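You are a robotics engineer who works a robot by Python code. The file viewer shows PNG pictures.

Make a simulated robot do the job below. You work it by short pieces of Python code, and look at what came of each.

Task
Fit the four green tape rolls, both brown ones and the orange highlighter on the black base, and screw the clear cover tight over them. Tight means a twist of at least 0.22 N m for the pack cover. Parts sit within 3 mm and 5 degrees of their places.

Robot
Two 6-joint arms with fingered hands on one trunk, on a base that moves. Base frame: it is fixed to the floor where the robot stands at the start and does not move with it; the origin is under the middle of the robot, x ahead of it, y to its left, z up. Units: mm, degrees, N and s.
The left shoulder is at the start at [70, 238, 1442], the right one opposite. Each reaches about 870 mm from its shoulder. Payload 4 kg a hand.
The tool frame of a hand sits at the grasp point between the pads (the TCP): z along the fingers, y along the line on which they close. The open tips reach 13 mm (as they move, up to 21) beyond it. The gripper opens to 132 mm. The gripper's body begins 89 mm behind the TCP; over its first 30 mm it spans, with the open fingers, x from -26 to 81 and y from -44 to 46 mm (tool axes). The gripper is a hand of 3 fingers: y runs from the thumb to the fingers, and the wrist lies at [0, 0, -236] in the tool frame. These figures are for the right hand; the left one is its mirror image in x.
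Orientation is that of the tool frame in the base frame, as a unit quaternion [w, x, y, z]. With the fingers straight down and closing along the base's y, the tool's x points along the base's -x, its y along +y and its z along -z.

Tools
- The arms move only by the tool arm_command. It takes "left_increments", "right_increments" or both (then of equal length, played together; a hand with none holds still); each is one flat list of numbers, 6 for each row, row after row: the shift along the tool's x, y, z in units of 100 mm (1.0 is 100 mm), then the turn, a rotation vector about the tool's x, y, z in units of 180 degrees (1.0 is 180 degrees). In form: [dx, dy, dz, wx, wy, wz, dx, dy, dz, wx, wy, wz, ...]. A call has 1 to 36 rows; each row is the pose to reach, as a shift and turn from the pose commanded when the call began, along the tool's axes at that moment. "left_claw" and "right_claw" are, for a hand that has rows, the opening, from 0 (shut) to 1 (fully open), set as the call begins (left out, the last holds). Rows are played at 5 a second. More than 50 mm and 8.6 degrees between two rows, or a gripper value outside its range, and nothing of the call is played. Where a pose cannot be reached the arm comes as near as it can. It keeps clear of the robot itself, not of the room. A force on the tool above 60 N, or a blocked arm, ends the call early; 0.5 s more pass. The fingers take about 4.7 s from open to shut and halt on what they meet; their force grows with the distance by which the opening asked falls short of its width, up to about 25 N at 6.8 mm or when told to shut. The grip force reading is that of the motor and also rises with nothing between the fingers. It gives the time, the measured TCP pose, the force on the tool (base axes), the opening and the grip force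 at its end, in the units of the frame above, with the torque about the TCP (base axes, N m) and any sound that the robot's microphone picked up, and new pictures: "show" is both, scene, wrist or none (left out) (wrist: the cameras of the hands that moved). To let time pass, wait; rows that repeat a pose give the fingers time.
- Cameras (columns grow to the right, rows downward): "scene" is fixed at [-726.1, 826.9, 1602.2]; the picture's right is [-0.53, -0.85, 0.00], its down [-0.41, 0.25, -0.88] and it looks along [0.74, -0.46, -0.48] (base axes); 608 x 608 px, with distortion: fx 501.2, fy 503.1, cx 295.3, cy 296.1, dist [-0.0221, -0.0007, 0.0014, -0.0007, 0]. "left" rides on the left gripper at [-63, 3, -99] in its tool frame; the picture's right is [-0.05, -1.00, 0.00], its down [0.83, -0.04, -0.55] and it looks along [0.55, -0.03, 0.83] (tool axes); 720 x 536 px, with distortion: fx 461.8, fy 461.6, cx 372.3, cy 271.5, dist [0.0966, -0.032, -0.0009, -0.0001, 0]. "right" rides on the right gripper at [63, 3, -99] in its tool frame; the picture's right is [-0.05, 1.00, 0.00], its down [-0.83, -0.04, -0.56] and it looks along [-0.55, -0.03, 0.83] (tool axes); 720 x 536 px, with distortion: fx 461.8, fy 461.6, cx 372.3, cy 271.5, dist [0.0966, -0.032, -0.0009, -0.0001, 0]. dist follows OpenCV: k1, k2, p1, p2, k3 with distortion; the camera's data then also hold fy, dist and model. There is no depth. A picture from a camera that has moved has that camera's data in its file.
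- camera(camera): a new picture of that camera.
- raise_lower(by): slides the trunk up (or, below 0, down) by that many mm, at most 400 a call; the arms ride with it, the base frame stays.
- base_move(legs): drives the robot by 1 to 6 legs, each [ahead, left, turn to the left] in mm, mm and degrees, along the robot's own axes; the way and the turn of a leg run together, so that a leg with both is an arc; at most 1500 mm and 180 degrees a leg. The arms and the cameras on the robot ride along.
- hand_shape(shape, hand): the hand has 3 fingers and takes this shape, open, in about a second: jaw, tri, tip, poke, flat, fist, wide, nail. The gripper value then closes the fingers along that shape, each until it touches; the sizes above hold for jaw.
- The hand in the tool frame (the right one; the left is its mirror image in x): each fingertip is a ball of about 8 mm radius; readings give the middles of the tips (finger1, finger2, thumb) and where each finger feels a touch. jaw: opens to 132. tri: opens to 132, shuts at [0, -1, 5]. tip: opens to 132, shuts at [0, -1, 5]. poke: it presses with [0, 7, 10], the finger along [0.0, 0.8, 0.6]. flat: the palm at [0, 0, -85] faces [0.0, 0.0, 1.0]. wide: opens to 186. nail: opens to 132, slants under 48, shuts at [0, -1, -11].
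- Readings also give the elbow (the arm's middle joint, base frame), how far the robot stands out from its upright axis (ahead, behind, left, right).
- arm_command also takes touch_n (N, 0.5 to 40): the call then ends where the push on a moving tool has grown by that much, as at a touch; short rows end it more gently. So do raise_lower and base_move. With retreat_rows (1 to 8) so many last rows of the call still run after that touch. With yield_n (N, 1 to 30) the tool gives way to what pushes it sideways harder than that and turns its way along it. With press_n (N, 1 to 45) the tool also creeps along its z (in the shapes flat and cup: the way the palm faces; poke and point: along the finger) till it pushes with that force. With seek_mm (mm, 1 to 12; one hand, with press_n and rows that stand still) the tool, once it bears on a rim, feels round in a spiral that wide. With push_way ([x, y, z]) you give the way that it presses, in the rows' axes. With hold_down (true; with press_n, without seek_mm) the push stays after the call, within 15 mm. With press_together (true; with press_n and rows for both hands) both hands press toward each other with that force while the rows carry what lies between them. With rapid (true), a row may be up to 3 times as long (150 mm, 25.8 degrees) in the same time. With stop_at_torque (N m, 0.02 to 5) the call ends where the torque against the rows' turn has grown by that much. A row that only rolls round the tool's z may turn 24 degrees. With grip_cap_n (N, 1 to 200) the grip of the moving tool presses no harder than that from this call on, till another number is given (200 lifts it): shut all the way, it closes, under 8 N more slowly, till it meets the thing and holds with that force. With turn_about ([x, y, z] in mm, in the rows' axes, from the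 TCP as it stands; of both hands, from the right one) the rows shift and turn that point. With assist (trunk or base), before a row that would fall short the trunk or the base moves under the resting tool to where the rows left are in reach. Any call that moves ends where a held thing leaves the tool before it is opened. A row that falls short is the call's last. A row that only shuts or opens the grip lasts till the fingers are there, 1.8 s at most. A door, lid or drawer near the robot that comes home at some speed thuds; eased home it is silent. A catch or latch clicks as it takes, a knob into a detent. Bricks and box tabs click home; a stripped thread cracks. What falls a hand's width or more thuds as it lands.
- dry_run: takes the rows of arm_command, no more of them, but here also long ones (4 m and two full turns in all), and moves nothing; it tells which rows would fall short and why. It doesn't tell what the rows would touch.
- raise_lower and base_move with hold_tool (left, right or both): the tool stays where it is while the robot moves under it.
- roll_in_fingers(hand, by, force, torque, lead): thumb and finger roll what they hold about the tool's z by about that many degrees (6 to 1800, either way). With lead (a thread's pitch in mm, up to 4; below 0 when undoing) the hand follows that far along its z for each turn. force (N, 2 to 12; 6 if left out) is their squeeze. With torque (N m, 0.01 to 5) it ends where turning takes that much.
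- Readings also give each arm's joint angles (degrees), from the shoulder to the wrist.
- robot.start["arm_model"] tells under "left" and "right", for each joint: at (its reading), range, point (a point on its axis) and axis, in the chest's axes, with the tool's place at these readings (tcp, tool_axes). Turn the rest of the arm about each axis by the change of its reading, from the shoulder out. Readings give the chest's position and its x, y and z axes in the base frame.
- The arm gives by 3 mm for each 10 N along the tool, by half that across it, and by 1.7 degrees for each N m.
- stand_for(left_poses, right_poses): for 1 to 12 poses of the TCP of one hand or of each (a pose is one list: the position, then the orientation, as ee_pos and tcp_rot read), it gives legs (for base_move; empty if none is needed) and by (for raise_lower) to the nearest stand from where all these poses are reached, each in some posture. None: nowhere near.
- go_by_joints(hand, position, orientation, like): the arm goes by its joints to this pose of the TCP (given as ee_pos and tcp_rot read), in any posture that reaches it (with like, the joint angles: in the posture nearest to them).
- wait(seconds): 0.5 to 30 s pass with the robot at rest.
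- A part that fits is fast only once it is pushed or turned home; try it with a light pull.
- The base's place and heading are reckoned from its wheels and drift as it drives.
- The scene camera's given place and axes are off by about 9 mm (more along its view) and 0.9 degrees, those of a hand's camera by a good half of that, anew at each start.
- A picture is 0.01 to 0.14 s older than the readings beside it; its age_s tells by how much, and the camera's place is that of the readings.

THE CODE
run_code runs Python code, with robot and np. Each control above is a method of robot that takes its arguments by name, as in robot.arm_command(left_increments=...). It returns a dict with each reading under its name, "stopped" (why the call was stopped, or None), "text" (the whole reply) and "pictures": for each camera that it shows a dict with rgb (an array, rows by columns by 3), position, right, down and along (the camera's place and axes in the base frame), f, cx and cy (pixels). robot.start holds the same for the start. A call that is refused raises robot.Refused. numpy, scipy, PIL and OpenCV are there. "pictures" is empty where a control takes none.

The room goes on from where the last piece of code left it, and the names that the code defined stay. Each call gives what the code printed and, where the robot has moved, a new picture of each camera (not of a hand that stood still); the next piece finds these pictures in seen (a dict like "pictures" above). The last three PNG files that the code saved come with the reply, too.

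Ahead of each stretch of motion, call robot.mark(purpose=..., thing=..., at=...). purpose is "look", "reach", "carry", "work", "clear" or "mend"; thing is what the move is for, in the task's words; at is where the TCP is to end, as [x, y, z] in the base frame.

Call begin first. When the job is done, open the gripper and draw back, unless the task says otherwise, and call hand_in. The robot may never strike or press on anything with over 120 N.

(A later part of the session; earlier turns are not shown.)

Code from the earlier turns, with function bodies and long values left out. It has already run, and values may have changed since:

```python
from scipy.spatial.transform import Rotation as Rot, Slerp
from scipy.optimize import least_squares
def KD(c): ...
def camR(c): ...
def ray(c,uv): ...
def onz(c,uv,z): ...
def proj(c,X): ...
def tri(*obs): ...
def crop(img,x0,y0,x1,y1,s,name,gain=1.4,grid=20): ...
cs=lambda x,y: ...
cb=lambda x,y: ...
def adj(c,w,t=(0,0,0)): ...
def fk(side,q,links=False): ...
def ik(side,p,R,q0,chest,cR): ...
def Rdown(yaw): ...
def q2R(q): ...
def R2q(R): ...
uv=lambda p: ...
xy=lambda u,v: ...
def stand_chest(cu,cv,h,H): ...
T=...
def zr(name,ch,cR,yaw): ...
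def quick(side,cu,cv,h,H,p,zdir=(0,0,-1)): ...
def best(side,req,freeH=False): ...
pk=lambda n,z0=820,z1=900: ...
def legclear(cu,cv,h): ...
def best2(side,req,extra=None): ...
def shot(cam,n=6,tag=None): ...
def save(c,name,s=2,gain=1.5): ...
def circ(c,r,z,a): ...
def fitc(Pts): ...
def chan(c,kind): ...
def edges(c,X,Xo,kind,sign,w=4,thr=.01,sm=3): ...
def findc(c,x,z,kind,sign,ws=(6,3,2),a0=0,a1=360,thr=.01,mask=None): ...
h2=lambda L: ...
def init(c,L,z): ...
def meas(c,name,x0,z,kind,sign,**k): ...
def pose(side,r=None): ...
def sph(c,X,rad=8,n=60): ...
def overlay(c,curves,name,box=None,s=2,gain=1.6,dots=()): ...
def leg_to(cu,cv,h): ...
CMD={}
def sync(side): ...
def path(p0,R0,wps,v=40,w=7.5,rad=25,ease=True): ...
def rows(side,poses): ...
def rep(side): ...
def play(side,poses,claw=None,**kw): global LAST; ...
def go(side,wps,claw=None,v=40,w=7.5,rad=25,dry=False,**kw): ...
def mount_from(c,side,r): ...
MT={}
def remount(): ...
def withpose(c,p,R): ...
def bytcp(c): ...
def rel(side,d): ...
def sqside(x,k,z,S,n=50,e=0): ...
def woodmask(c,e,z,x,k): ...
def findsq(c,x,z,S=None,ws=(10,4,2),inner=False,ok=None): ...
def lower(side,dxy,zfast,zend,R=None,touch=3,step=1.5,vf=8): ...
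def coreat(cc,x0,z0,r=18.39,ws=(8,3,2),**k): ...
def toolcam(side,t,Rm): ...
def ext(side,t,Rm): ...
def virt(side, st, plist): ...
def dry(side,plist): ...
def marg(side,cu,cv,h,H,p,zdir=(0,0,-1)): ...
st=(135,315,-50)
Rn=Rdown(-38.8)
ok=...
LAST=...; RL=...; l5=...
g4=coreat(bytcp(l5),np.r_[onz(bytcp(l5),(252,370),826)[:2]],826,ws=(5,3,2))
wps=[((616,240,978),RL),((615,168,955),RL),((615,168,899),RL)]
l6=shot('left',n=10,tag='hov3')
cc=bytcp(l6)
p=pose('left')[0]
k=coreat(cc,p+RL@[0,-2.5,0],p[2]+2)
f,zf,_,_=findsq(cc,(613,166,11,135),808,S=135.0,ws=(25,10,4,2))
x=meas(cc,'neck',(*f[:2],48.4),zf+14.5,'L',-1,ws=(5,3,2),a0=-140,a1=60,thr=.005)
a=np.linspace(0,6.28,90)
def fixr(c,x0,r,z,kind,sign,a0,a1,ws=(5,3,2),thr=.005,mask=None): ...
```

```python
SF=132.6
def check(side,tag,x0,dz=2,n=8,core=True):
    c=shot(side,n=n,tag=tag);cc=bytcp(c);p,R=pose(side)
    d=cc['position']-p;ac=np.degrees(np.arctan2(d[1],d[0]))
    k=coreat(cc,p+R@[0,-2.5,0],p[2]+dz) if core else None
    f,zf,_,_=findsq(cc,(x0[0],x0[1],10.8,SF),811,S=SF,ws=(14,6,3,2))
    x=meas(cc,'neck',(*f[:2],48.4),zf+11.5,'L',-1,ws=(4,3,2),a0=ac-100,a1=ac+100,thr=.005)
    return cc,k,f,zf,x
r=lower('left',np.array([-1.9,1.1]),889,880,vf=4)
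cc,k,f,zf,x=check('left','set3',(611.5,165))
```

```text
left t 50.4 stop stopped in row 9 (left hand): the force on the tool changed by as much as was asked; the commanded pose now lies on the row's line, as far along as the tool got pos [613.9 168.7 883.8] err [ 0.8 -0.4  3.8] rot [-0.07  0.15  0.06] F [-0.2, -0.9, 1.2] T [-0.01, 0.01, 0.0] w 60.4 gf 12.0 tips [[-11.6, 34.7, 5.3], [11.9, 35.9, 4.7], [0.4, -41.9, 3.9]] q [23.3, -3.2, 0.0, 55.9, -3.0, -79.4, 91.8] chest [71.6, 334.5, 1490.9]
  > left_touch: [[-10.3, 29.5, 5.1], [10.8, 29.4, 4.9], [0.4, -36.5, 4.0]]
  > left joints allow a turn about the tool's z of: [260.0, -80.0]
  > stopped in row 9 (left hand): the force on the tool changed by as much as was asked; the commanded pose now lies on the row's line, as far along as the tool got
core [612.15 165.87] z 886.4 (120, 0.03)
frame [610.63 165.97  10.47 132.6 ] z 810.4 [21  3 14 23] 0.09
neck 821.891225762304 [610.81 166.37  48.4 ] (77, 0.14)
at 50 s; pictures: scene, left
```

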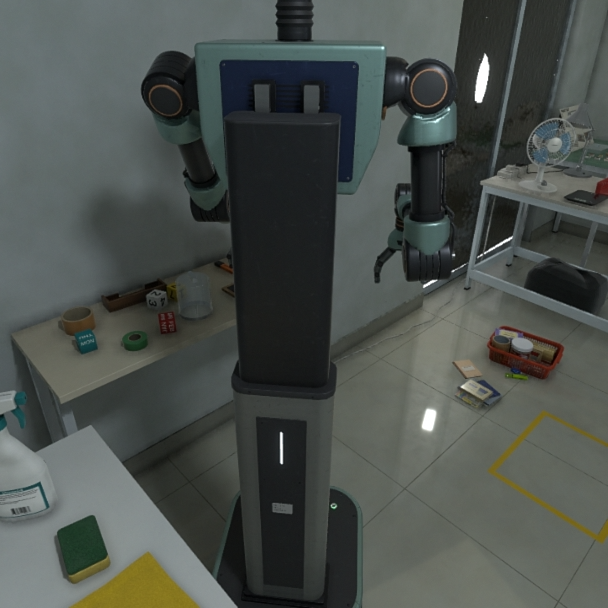

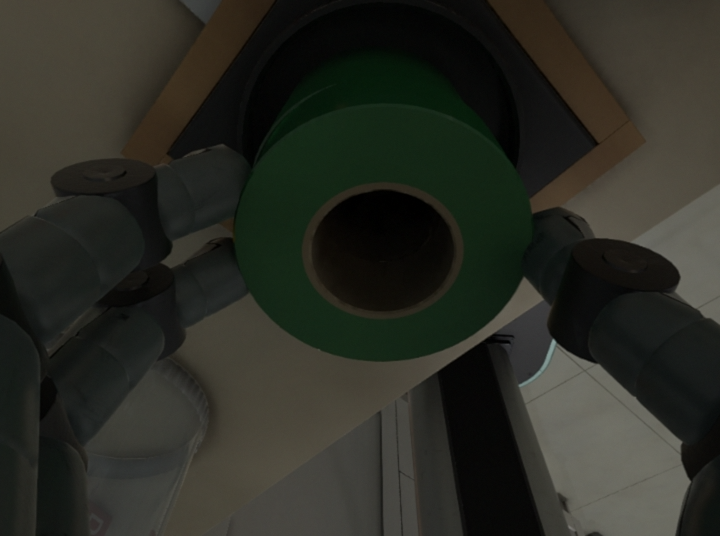

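```python
robot.mark(purpose='clear',thing='green tape roll',at=[613,169,930])
play('left',[CMD['left']],claw=88/132)
p=CMD['left'][0];t4=np.r_[505.5,576,868]+RL@[0,2.5,0]
wps=[((p[0],p[1],935),RL),((605,250,968),RL),((585,400,968),RL),((t4[0]+10,t4[1]-25,915),RL),(t4,RL)]
robot.mark(purpose='reach',thing='green tape roll',at=[t4[0],t4[1],823])
print(dry('left',path(*CMD['left'],wps,36,7.5,25)))
if 'every row' in dry('left',path(*CMD['left'],wps,36,7.5,25)):
    go('left',wps,v=36,rad=25)
    l7=shot('left',tag='pre_g4');g=coreat(bytcp(l7),g4,826,ws=(16,5,2))
```

```text
left t 52.0 stop None pos [613.6 168.8 883.5] err [ 0.5 -0.3  0.7] rot [-0.07  0.15  0.06] F [0.2, 0.0, 1.2] T [0.05, 0.0, 0.01] w 83.4 gf 0.1 tips [[-12.6, 51.6, 5.2], [12.2, 51.1, 5.0], [0.0, -52.5, 4.6]] q [23.3, -3.2, 0.0, 55.9, -3.0, -79.3, 91.8] chest [71.5, 334.6, 1490.9]
  > left_mean force: [0.09, -0.03, 0.15]
  > right_mean force: [0.06, 0.02, 0.03]
  > left joints allow a turn about the tool's z of: [260.0, -80.0]
every row is in reach
left t 55.8 stop None pos [506.2 578.2 868.5] err [-0.86  0.25  0.5 ] rot [-0.07  0.15  0.06] F [1.4, 0.3, 0.1] T [0.02, 0.01, 0.02] w 83.5 gf 0.1 tips [[-12.6, 51.6, 5.2], [12.2, 51.1, 5.0], [0.0, -52.5, 4.6]] q [-41.9, 47.1, 0.0, 98.2, 42.5, -54.1, 97.3] chest [71.2, 336.0, 1491.6]
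  > left joints allow a turn about the tool's z of: [270.0, -70.0]
core [502.34 581.  ] z 825.8 (120, 0.03)
at 56 s; pictures: scene, left
```

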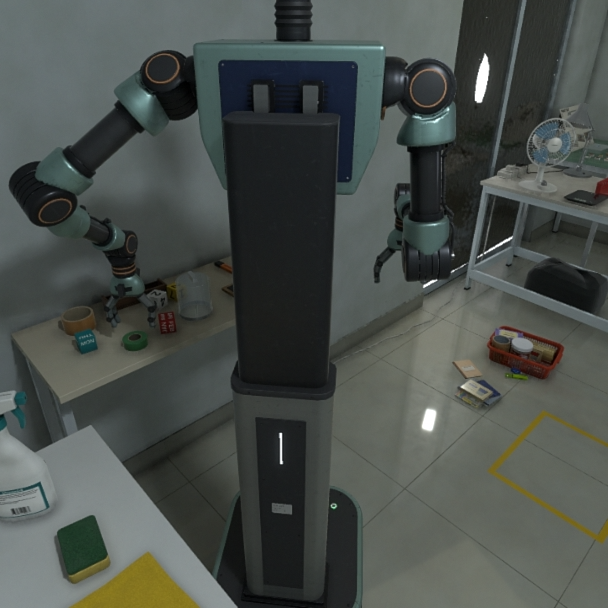

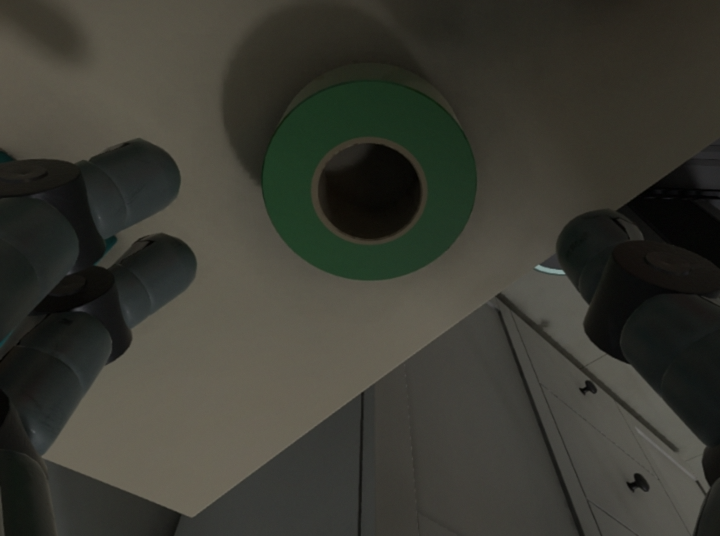

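```python
go('left',[(rel('left',(-2.1,5.4,-25)),RL),(rel('left',(-2.1,5.4,-45.5)),RL)],v=20,rad=8)
play('left',[CMD['left']],claw=0,grip_cap_n=12)
assert 55<LAST['left_grip_width']<66
robot.mark(purpose='carry',thing='green tape roll',at=[613,169,908])
p=CMD['left'][0]
wps=[((p[0],p[1],885),RL),((522,535,930),RL),((570,440,978),RL),((605,250,978),RL),((612.6,169.3,960),RL),((612.6,169.3,921),RL)]
print(dry('left',path(*CMD['left'],wps,36,7.5,25)))
if 'every row' in dry('left',path(*CMD['left'],wps,36,7.5,25)):
    go('left',wps,v=36,rad=25)
    cc,k,f,zf,x=check('left','hov4',(611,166))
    fixr(cc,(612,166),18.39,zf+76,'green',1,85,200);save(cc,'a.png',gain=3)
```

```text
left t 57.1 stop None pos [504.5 583.8 822.7] err [-0.46  0.45  0.2 ] rot [-0.07  0.15  0.06] F [-0.1, -0.7, -0.2] T [-0.03, 0.01, 0.04] w 83.5 gf 0.2 tips [[-12.6, 51.6, 5.2], [12.2, 51.1, 5.0], [0.0, -52.5, 4.6]] q [-35.4, 38.6, 0.0, 87.5, 39.8, -52.8, 88.0] chest [71.1, 335.8, 1491.6]
  > left joints allow a turn about the tool's z of: [260.0, -80.0]
left t 59.1 stop None pos [504.4 584.2 822.9] err [-0.56  0.85  0.4 ] rot [-0.07  0.15  0.06] F [1.4, -0.1, -0.8] T [-0.02, 0.0, 0.02] w 60.5 gf 11.6 tips [[-12.6, 34.7, 5.3], [11.7, 38.0, 6.0], [0.0, -41.4, 3.9]] q [-35.5, 38.6, 0.0, 87.6, 39.7, -52.8, 88.1] chest [71.1, 335.9, 1491.6]
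  > left_mean force: [-0.06, 0.03, 0.05]
  > left_touch: [[-9.3, 30.2, 4.8], [10.8, 32.7, 4.8], [1.6, -35.6, 3.9]]
  > right_mean force: [0.18, 0.07, -0.08]
  > left joints allow a turn about the tool's z of: [260.0, -80.0]
every row is in reach
left t 63.8 stop None pos [614.6 169.6 922.9] err [2.  0.3 1.9] rot [-0.07  0.15  0.06] F [-1.3, -0.5, -0.5] T [0.02, -0.02, 0.0] w 60.3 gf 11.6 tips [[-12.6, 34.7, 5.3], [11.7, 38.0, 6.0], [0.0, -41.4, 3.9]] q [21.2, -3.4, 0.0, 66.1, -3.2, -87.4, 91.4] chest [72.6, 333.8, 1491.2]
  > left_touch: [[-9.1, 29.8, 4.7], [10.7, 32.0, 5.4], [0.7, -34.5, 3.9]]
  > left joints allow a turn about the tool's z of: [260.0, -80.0]
core [612.2  168.52] z 924.7 (120, 0.05)
frame [611.97 165.49  10.64 132.6 ] z 811.5 [21  6 18 21] 0.11
neck 823.0154445488308 [612.02 165.67  48.35] (69, 0.13)
fix 18.39 887.5154445488308 [613.16 165.29] 80 0.03
at 64 s; pictures: scene, left, a.png
```

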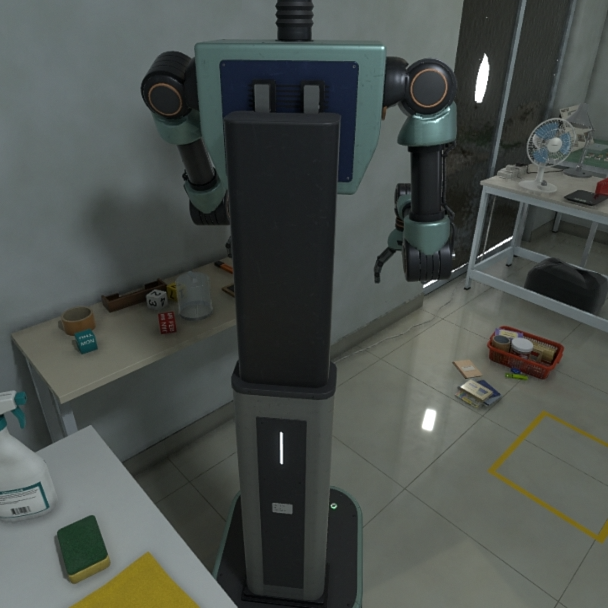

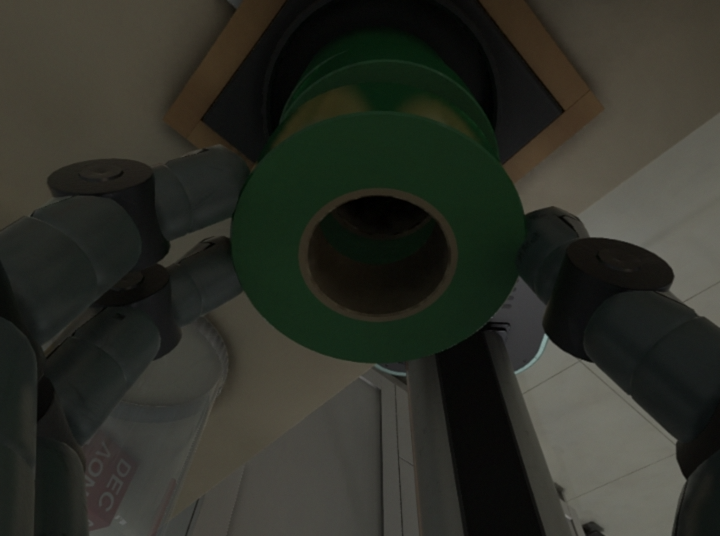

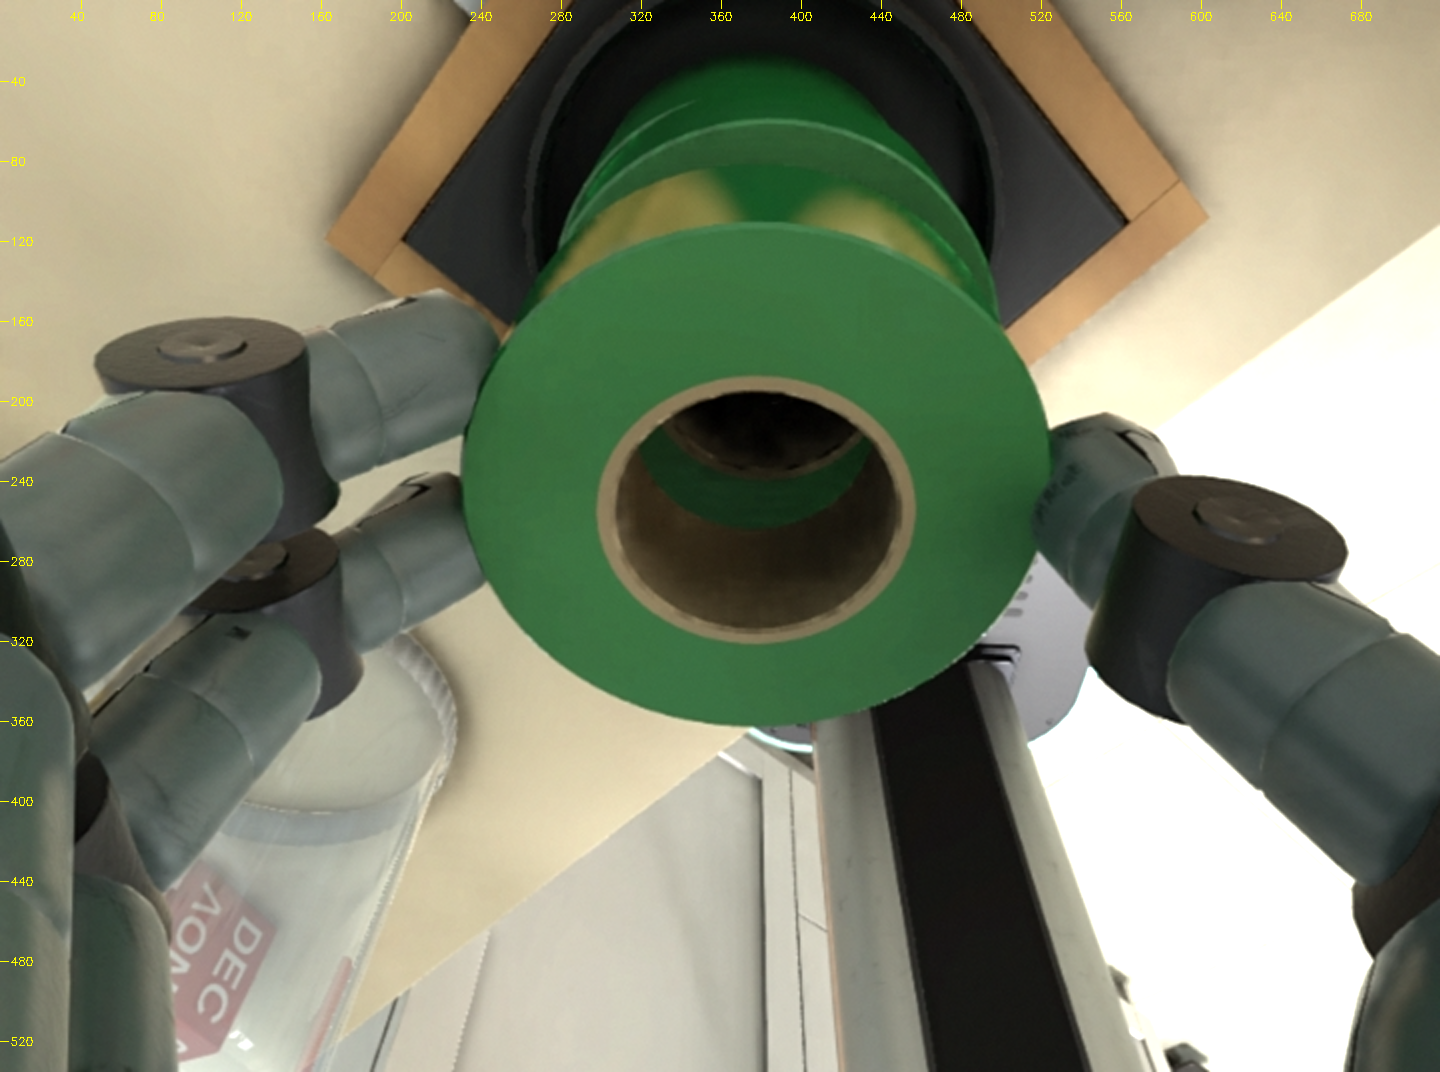

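```python
r=lower('left',np.array([.6,-2.6]),911,903,vf=4)
cc,k,f,zf,x=check('left','set4',(611.5,165.5))
```

```text
left t 65.9 stop stopped in row 8 (left hand): the force on the tool changed by as much as was asked; the commanded pose now lies on the row's line, as far along as the tool got pos [614.6 167.4 907.8] err [1.4 0.7 4.3] rot [-0.07  0.15  0.06] F [0.0, -0.1, 0.2] T [-0.01, 0.05, 0.04] w 60.3 gf 11.6 tips [[-12.6, 34.7, 5.3], [11.9, 37.3, 4.7], [0.0, -41.4, 3.9]] q [22.2, -3.5, 0.0, 62.1, -3.2, -84.4, 91.6] chest [72.6, 333.7, 1491.2]
  > left_touch: [[-9.2, 29.9, 5.0], [10.5, 31.0, 5.2], [0.6, -34.7, 4.4]]
  > left joints allow a turn about the tool's z of: [260.0, -80.0]
  > stopped in row 8 (left hand): the force on the tool changed by as much as was asked; the commanded pose now lies on the row's line, as far along as the tool got
core [612.25 166.2 ] z 910.0 (120, 0.03)
frame [611.42 166.08  10.63 132.6 ] z 810.2 [21  6 16 22] 0.09
neck 821.6861797952034 [611.47 166.34  48.41] (81, 0.12)
at 66 s; pictures: scene, left
```

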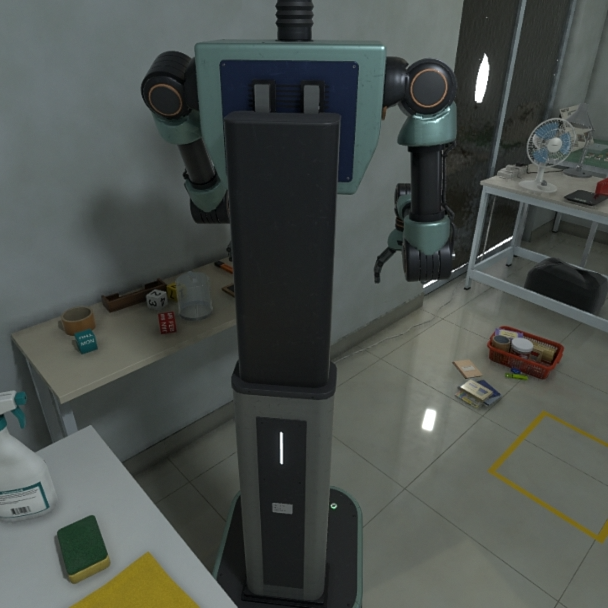

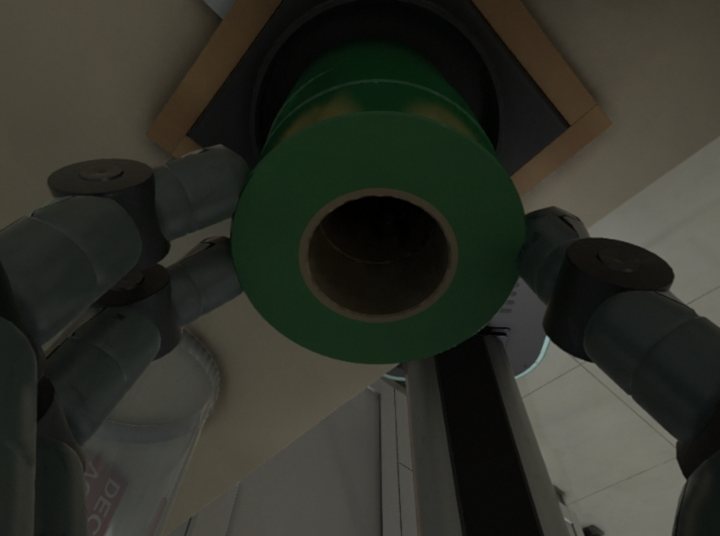

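```python
robot.mark(purpose='clear',thing='green tape roll',at=[614,167,960])
play('left',[CMD['left']],claw=80/132)
cc,k,f,zf,x=check('left','rel4',(611.5,165.5),n=4)
p=CMD['left'][0];tb=np.r_[674,695,895]+RL@[0,2.5,0]
wps=[((p[0],p[1],965),RL),((620,440,965),RL),((tb[0]-4,tb[1]-25,912),RL),(tb,RL)]
robot.mark(purpose='reach',thing='brown tape roll',at=[tb[0],tb[1],842])
def safe_go(side,wps,v=36,rad=25,w=7.5,**kw):
    t=dry(side,path(*CMD[side],wps,v,w,rad));assert 'every row' in t,t
    return go(side,wps,v=v,rad=rad,w=w,**kw)
safe_go('left',wps,claw=112/132)
l8=shot('left',tag='pre_b2');cc=bytcp(l8)
x=meas(cc,'b2i',(674,695,37.6),850,'R',1,ws=(16,6,3,2))
overlay(cc,[proj(cc,circ(x,x[2],850,a))],'a.png',gain=2.2);
```

```text
left t 67.1 stop None pos [613.4 167.6 908. ] err [0.2 0.9 1.2] rot [-0.07  0.15  0.06] F [0.2, -0.6, -0.8] T [-0.01, 0.02, -0.04] w 77.8 gf 0.2 tips [[-11.6, 46.8, 4.8], [11.5, 47.8, 4.5], [0.4, -48.7, 4.2]] q [21.9, -3.4, 0.0, 62.5, -3.2, -84.5, 91.6] chest [72.5, 333.8, 1491.2]
  > left_mean force: [0.01, -0.05, 0.34]
  > right_mean force: [0.26, 0.16, 0.0]
  > left joints allow a turn about the tool's z of: [260.0, -80.0]
core [610.89 166.  ] z 910.2 (120, 0.03)
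frame [610.78 164.89  10.58 132.6 ] z 810.4 [21 12 16 22] 0.12
neck 821.9132670764137 [610.94 165.12  48.37] (80, 0.13)
left t 71.9 stop None pos [676.6 698.  897. ] err [1.04 1.05 2.  ] rot [-0.07  0.15  0.06] F [0.0, -0.8, -1.5] T [-0.04, 0.01, -0.02] w 111.1 gf 0.1 tips [[-12.1, 63.8, 5.4], [11.6, 63.5, 5.3], [0.0, -64.7, 3.9]] q [-19.6, 56.8, 0.0, 59.8, 70.6, -56.7, 59.8] chest [73.1, 336.0, 1493.0]
  > left joints allow a turn about the tool's z of: [230.0, -110.0]
b2i 850 [674.97 696.8   37.65] (119, 0.13)
at 72 s; pictures: scene, left, a.png
```

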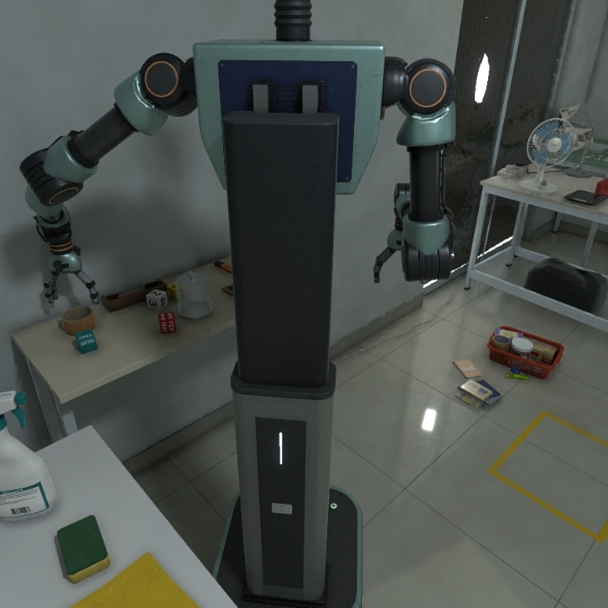

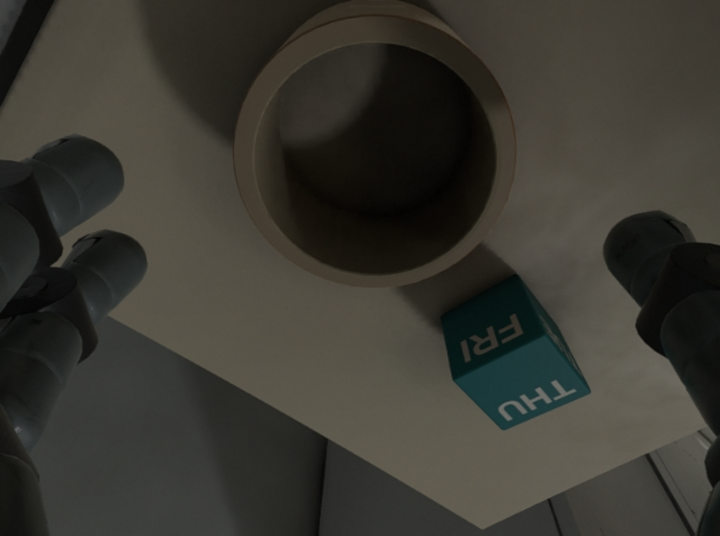

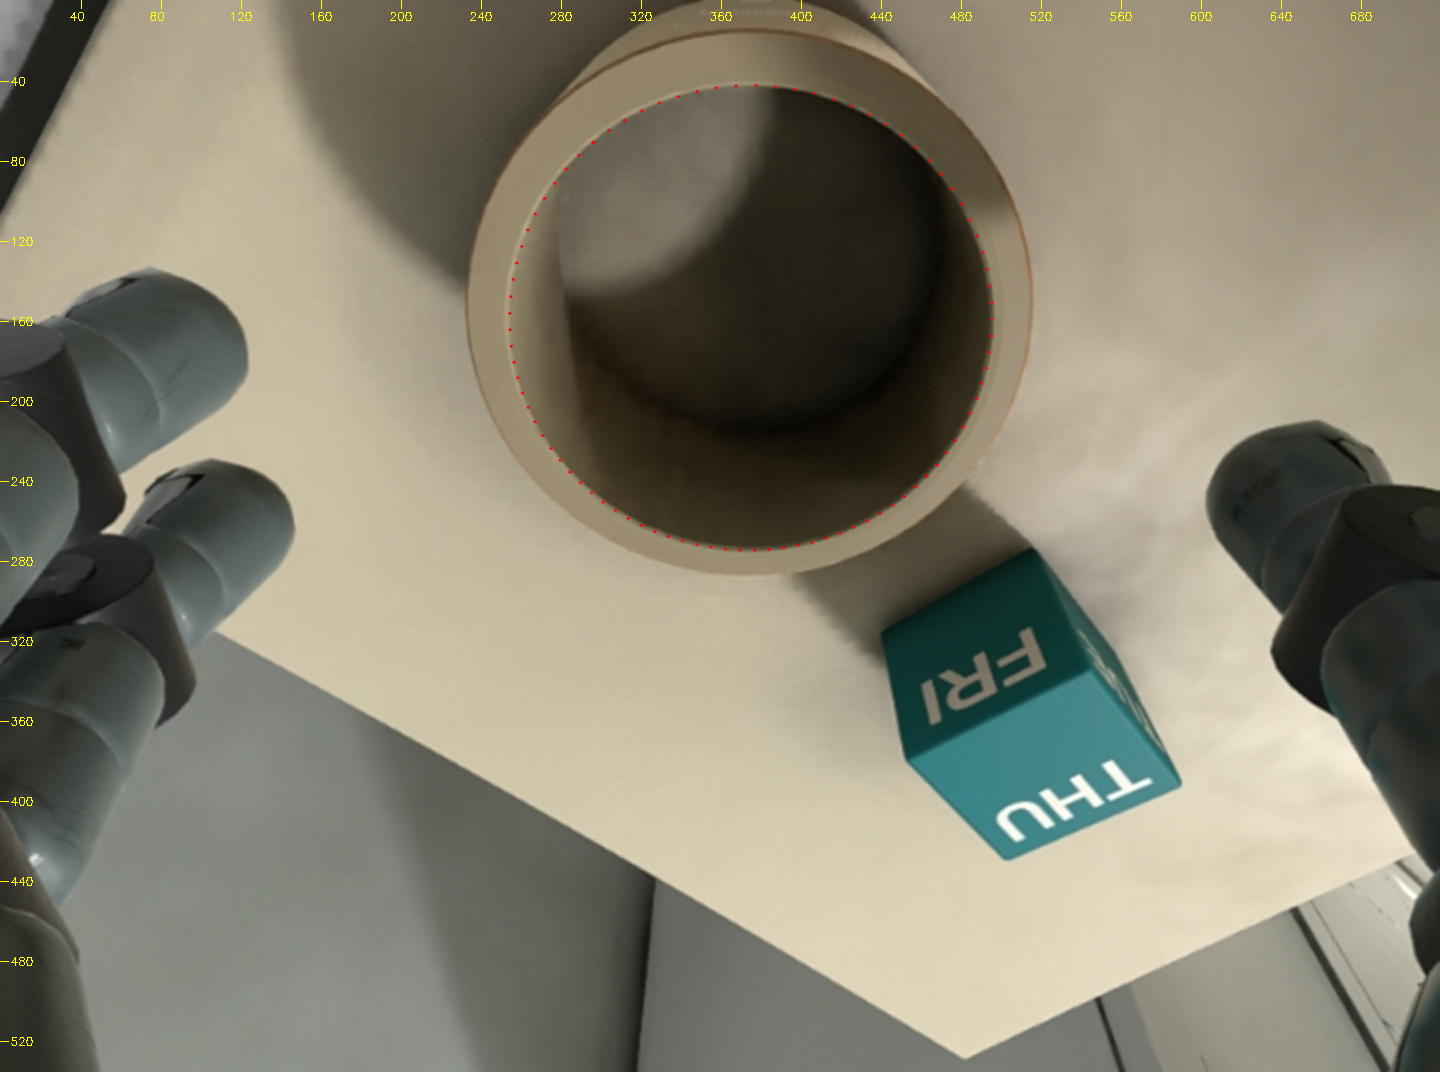

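```python
tc=toolcam('right',*MT['right'])
for px,xx in (((615,192),21),((143,268),10),((-5,365),10),((45,400),0)):
    d=ray(tc,px);print(tc['position']+d*(xx-tc['position'][0])/d[0])
go('left',[(rel('left',(-.3,.6,-50)),RL)],v=20)
play('left',[CMD['left']],claw=0,grip_cap_n=12)
assert 76<LAST['left_grip_width']<90
l9=shot('left',tag='grip_b2');cc=bytcp(l9)
x=meas(cc,'b2i',(675,696.8,37.6),850,'R',1,ws=(10,5,3,2))
robot.mark(purpose='carry',thing='brown tape roll',at=[614,167,859])
p=CMD['left'][0]
wps=[((p[0],p[1],905),RL),((660,600,960),RL),((640,460,998),RL),((620,270,998),RL),((612.8,166.8,985),RL),((612.8,166.8,967),RL)]
safe_go('left',wps)
cc,k,f,zf,x=check('left','hovb2',(611.5,165.5),core=False);save(cc,'a.png',gain=2.6)
```

```text
[ 21.    49.41 -11.18]
[ 10.   -49.18 -14.45]
[ 10.   -61.1  -42.22]
[  0.   -58.23 -41.05]
left t 73.2 stop None pos [675.7 697.  846.4] err [ 0.44 -0.55  1.4 ] rot [-0.14  0.29  0.06] F [-0.4, 0.0, -0.2] T [0.02, -0.02, 0.02] w 111.1 gf 0.0 tips [[-12.1, 63.8, 5.4], [11.6, 63.5, 5.3], [0.0, -64.7, 3.9]] q [-6.9, 47.7, 0.0, 43.5, 63.1, -55.6, 49.3] chest [73.2, 335.7, 1493.0]
  > left joints allow a turn about the tool's z of: [220.0, -120.0]
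left t 75.3 stop None pos [675.4 696.9 847.1] err [ 0.14 -0.65  2.1 ] rot [0.08 0.22 0.06] F [0.3, 0.2, 0.3] T [0.03, -0.03, -0.02] w 78.9 gf 11.8 tips [[-12.7, 45.2, 4.9], [12.2, 47.6, 5.0], [0.3, -53.5, 3.7]] q [-7.1, 47.8, 0.0, 43.8, 63.0, -55.5, 49.6] chest [73.0, 335.9, 1493.0]
  > left_mean force: [-0.09, 0.06, -0.11]
  > left_touch: [[-9.0, 39.8, 5.3], [10.3, 40.9, 5.7], [0.0, -47.9, 2.0]]
  > right_mean force: [0.01, -0.01, -0.05]
  > left joints allow a turn about the tool's z of: [220.0, -120.0]
b2i 850 [672.3  694.3   37.58] (104, 0.13)
left t 80.4 stop None pos [613.9 167.2 968.1] err [1.1 0.4 1.1] rot [0.08 0.22 0.06] F [0.3, 0.0, -0.1] T [0.0, 0.02, 0.01] w 78.1 gf 12.9 tips [[-12.7, 45.2, 4.9], [12.2, 45.1, 5.0], [0.3, -53.5, 3.7]] q [20.9, -4.0, 0.0, 74.9, -3.7, -95.8, 91.0] chest [71.9, 332.6, 1491.8]
  > left_touch: [[-9.6, 40.2, 4.6], [9.8, 40.6, 4.9], [-0.7, -46.6, 2.0]]
  > left joints allow a turn about the tool's z of: [260.0, -80.0]
frame [611.39 165.13  10.68 132.6 ] z 811.5 [21 10 11 19] 0.12
neck 823.0178407956695 [610.57 165.86  48.83] (43, 0.17)
at 80 s; pictures: scene, left, a.png
```

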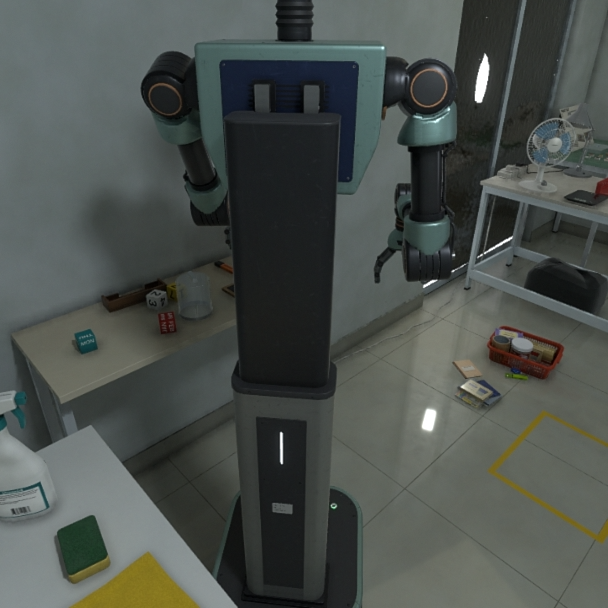

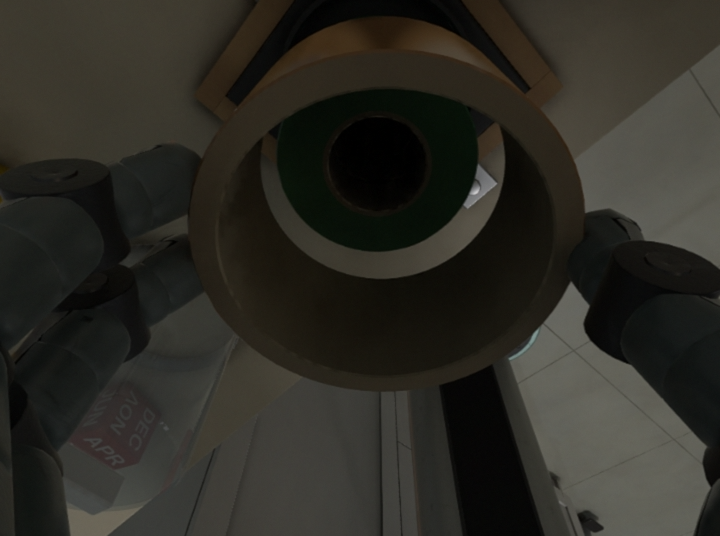

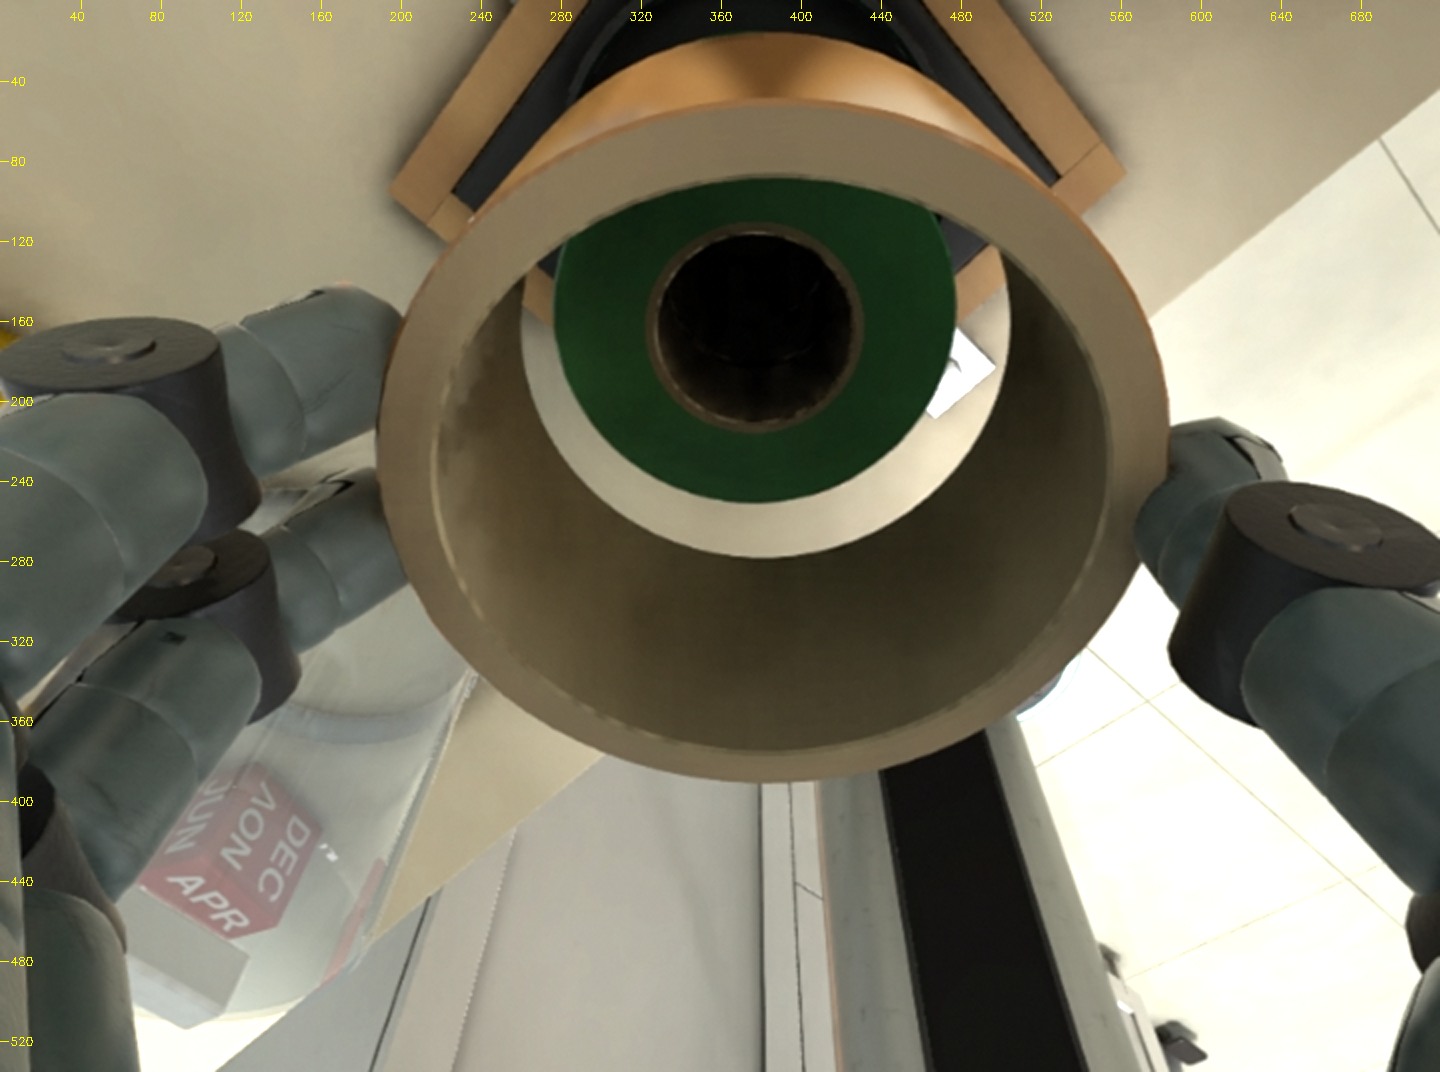

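```python
def fitcyl(c,x0,specs,dims,free=(),ws=(10,5,3,2),show=None,prior=None):
    # x0: top centre (3), tilt (2 deg); specs: (radius key, depth key or number, a0, a1, kind, sign)
    dims=dict(dims);x=np.r_[x0,[dims[k] for k in free]]
    def un(x):
        d=dict(dims);d.update(zip(free,x[5:]));return d,Rot.from_rotvec(np.radians([x[3],x[4],0])).as_matrix()
    gv=lambda d,k:d[k] if isinstance(k,str) else k
    for w in ws:
        d,R=un(x);Es=[]
        for rk,hk,a0,a1,kind,sg in specs:
            aa=np.radians(np.linspace(a0,a1,int((a1-a0)/2)))
            Es.append(edges(c,circ((0,0),gv(d,rk),-gv(d,hk),aa)@R.T+x[:3],circ((0,0),gv(d,rk)+1,-gv(d,hk),aa)@R.T+x[:3],kind,sg,w,.005))
        def f(x):
            d,R=un(x);o=R.T@(c['position']-x[:3]);out=[]
            for (rk,hk,*_),e in zip(specs,Es):
                if not len(e): continue
                v=ray(c,e)@R;X=o+v*((-gv(d,hk)-o[2])/v[:,2])[:,None];out.append(np.hypot(X[:,0],X[:,1])-gv(d,rk))
            if prior: out.append(np.repeat(x[3:5]*prior,20))
            return np.concatenate(out)
        r=least_squares(f,x,loss='cauchy',f_scale=.15 if w<5 else .5);x=r.x
    d,R=un(x);print('cyl top',x[:3],'tilt',x[3:5],{k:round(float(v),2) for k,v in d.items()},'bottom',x[:3]-R[:,2]*d['h'],[len(e) for e in Es],round(float(np.median(np.abs(r.fun))),3))
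    if show: overlay(c,[proj(c,circ((0,0),gv(d,s[0]),-gv(d,s[1]),np.radians(np.arange(s[2],s[3],4.)))@R.T+x[:3]) for s in specs],show,gain=2.6)
    return x,d,R
def brownspec(ac): return [('ro',0,ac+130,ac+230,'L',0),('ri','h',ac+100,ac+260,'L',1),('ro','h',ac-40,ac+40,'R',-1),('ri',0,ac-28,ac+28,'R',1)]
p=pose('left')[0]
xb,db,Rb_=fitcyl(cc,np.r_[p+RL@[0,-3.5,0]+[0,0,2.5],0,0],brownspec(-39),dict(ro=43.6,ri=37.6,h=48),free=('ri','h'),show='a.png')
xb,db,Rb_=fitcyl(cc,xb[:5],brownspec(-39),dict(ro=43.6,ri=37.6,h=48),free=('ri','ro'))
k=coreat(cc,(611.5,166),911)
```

```text
cyl top [611.61 164.07 971.24] tilt [-0.12  0.13] {'ro': 43.6, 'ri': 36.65, 'h': 43.44} bottom [611.51 163.98 927.8 ] [50, 16, 40, 28] 0.033
cyl top [611.02 164.39 970.11] tilt [0.06 0.29] {'ro': 44.03, 'ri': 37.04, 'h': 48.0} bottom [610.78 164.44 922.11] [49, 20, 40, 28] 0.04
core [611.35 165.95] z 911.4 (120, 0.04)
at 80 s; pictures: a.png
```

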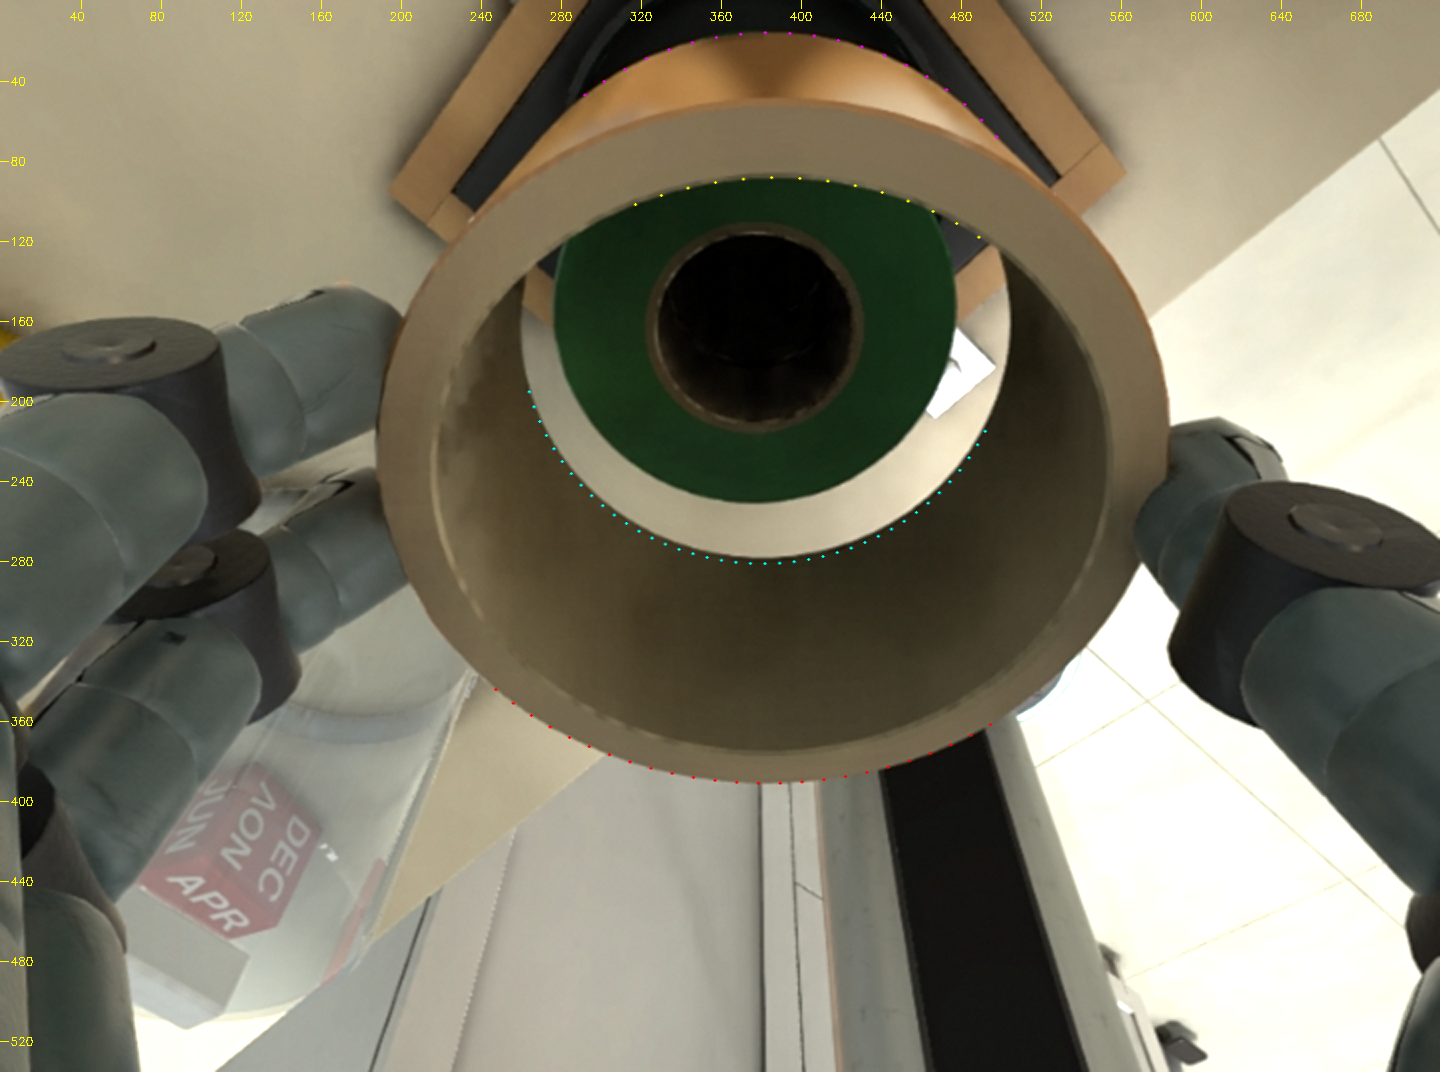

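```python
def brownspec(ac): return [('ro',0,ac+130,ac+230,'L',0),('ri','h',ac+100,ac+260,'L',-1),('ro','h',ac-40,ac+40,'R',-1),('ri',0,ac-28,ac+28,'R',1),('ro',0,ac+52,ac+70,'L',0),('ro',0,ac-75,ac-52,'L',0)]
xb,db,Rb_=fitcyl(cc,xb[:5],brownspec(-39),dict(ro=43.6,ri=37.2,h=47),free=('ri','h'),show='a.png')
```

```text
cyl top [611.19 164.43 971.08] tilt [-0.4  -0.25] {'ro': 43.6, 'ri': 37.22, 'h': 45.95} bottom [611.39 164.11 925.13] [50, 80, 40, 28, 9, 11] 0.024
at 80 s; pictures: a.png
```

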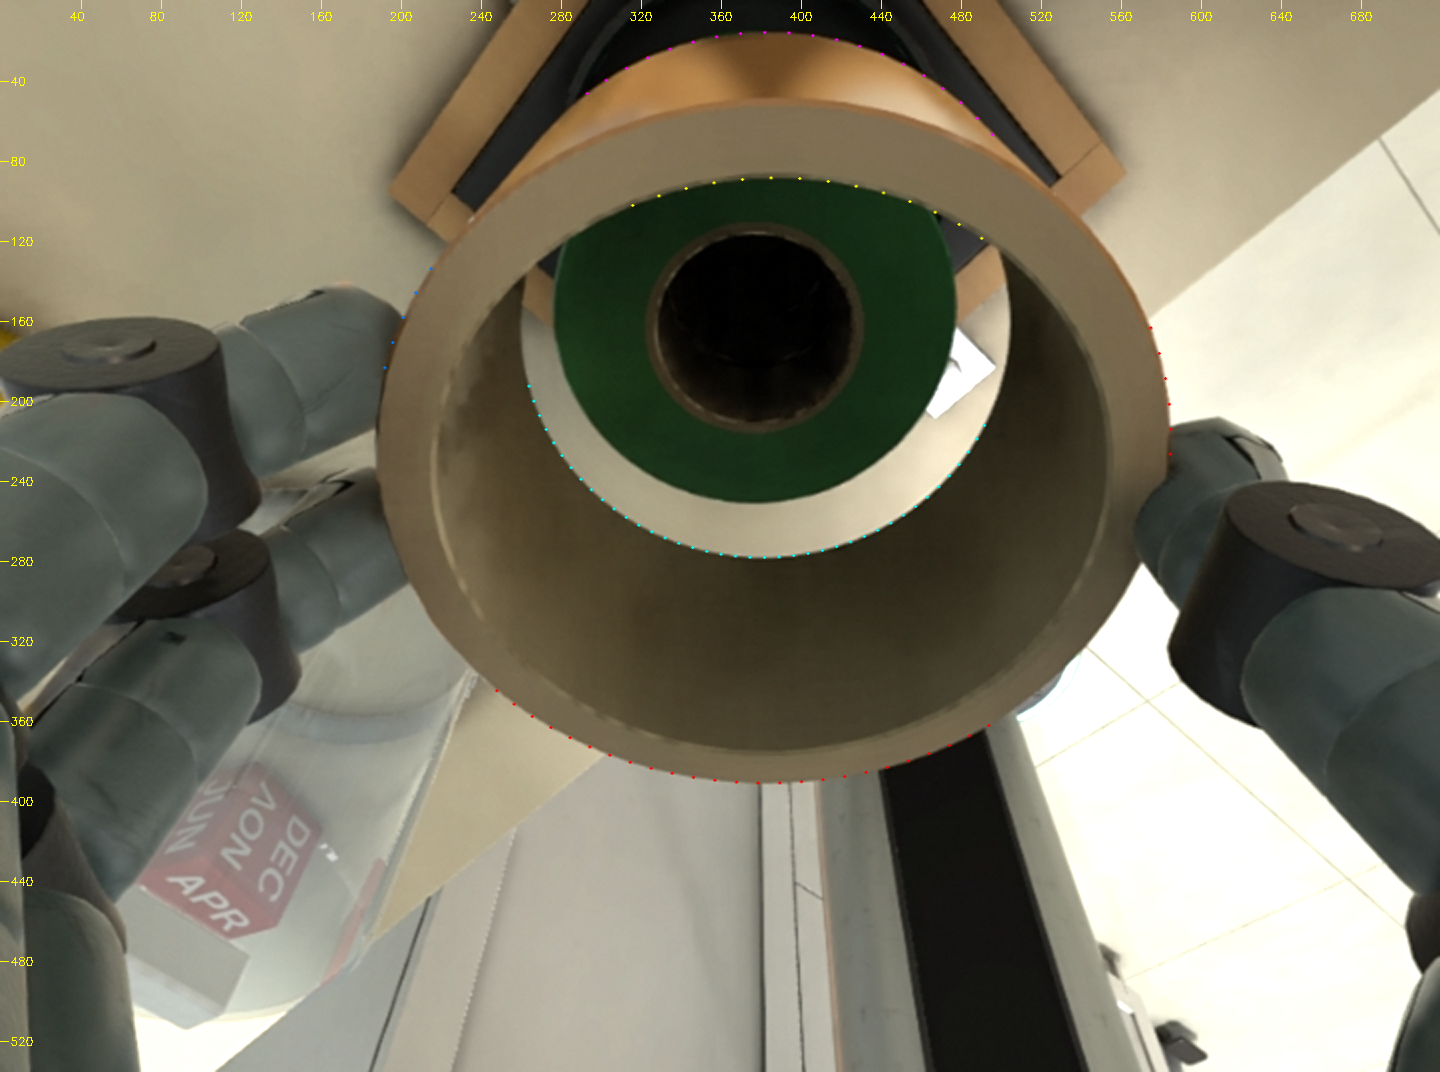

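```python
p,R=pose('left');b_in=R.T@(np.array([611.3,164.3,971.1])-p);print(b_in)
safe_go('left',[(rel('left',(.5,1.4,-7)),RL),(rel('left',(.5,1.4,-90)),RL)],v=6,rad=2,touch_n=3)
cc,k,f,zf,x=check('left','midb2',(611.5,165.5),core=False);p,R=pose('left');print('brown',p+R@b_in);coreat(cc,(611.4,166),911);save(cc,'a.png',gain=2.6)
```

```text
[ 0.23 -3.89 -2.99]
left t 84.7 stop None pos [613.6 169.  877.2] err [0.3 0.8 0.2] rot [0.08 0.22 0.06] F [-0.8, 0.5, -0.9] T [0.01, -0.01, -0.02] w 78.1 gf 11.7 tips [[-12.7, 45.2, 4.9], [12.2, 45.1, 5.0], [0.3, -53.5, 3.7]] q [23.7, -3.2, 0.0, 54.1, -3.0, -78.0, 91.9] chest [71.9, 332.5, 1491.8]
  > left_touch: [[-9.5, 39.6, 5.0], [10.1, 40.4, 5.0], [0.1, -47.1, 1.8]]
  > left joints allow a turn about the tool's z of: [260.0, -80.0]
frame [610.54 166.46  10.63 132.6 ] z 810.4 [21  2 10 23] 0.09
neck 821.8577864165666 [610.24 166.91  48.81] (57, 0.12)
brown [611.  166.1 880.2]
core [610.82 167.2 ] z 909.8 (120, 0.03)
at 85 s; pictures: scene, left, a.png
```

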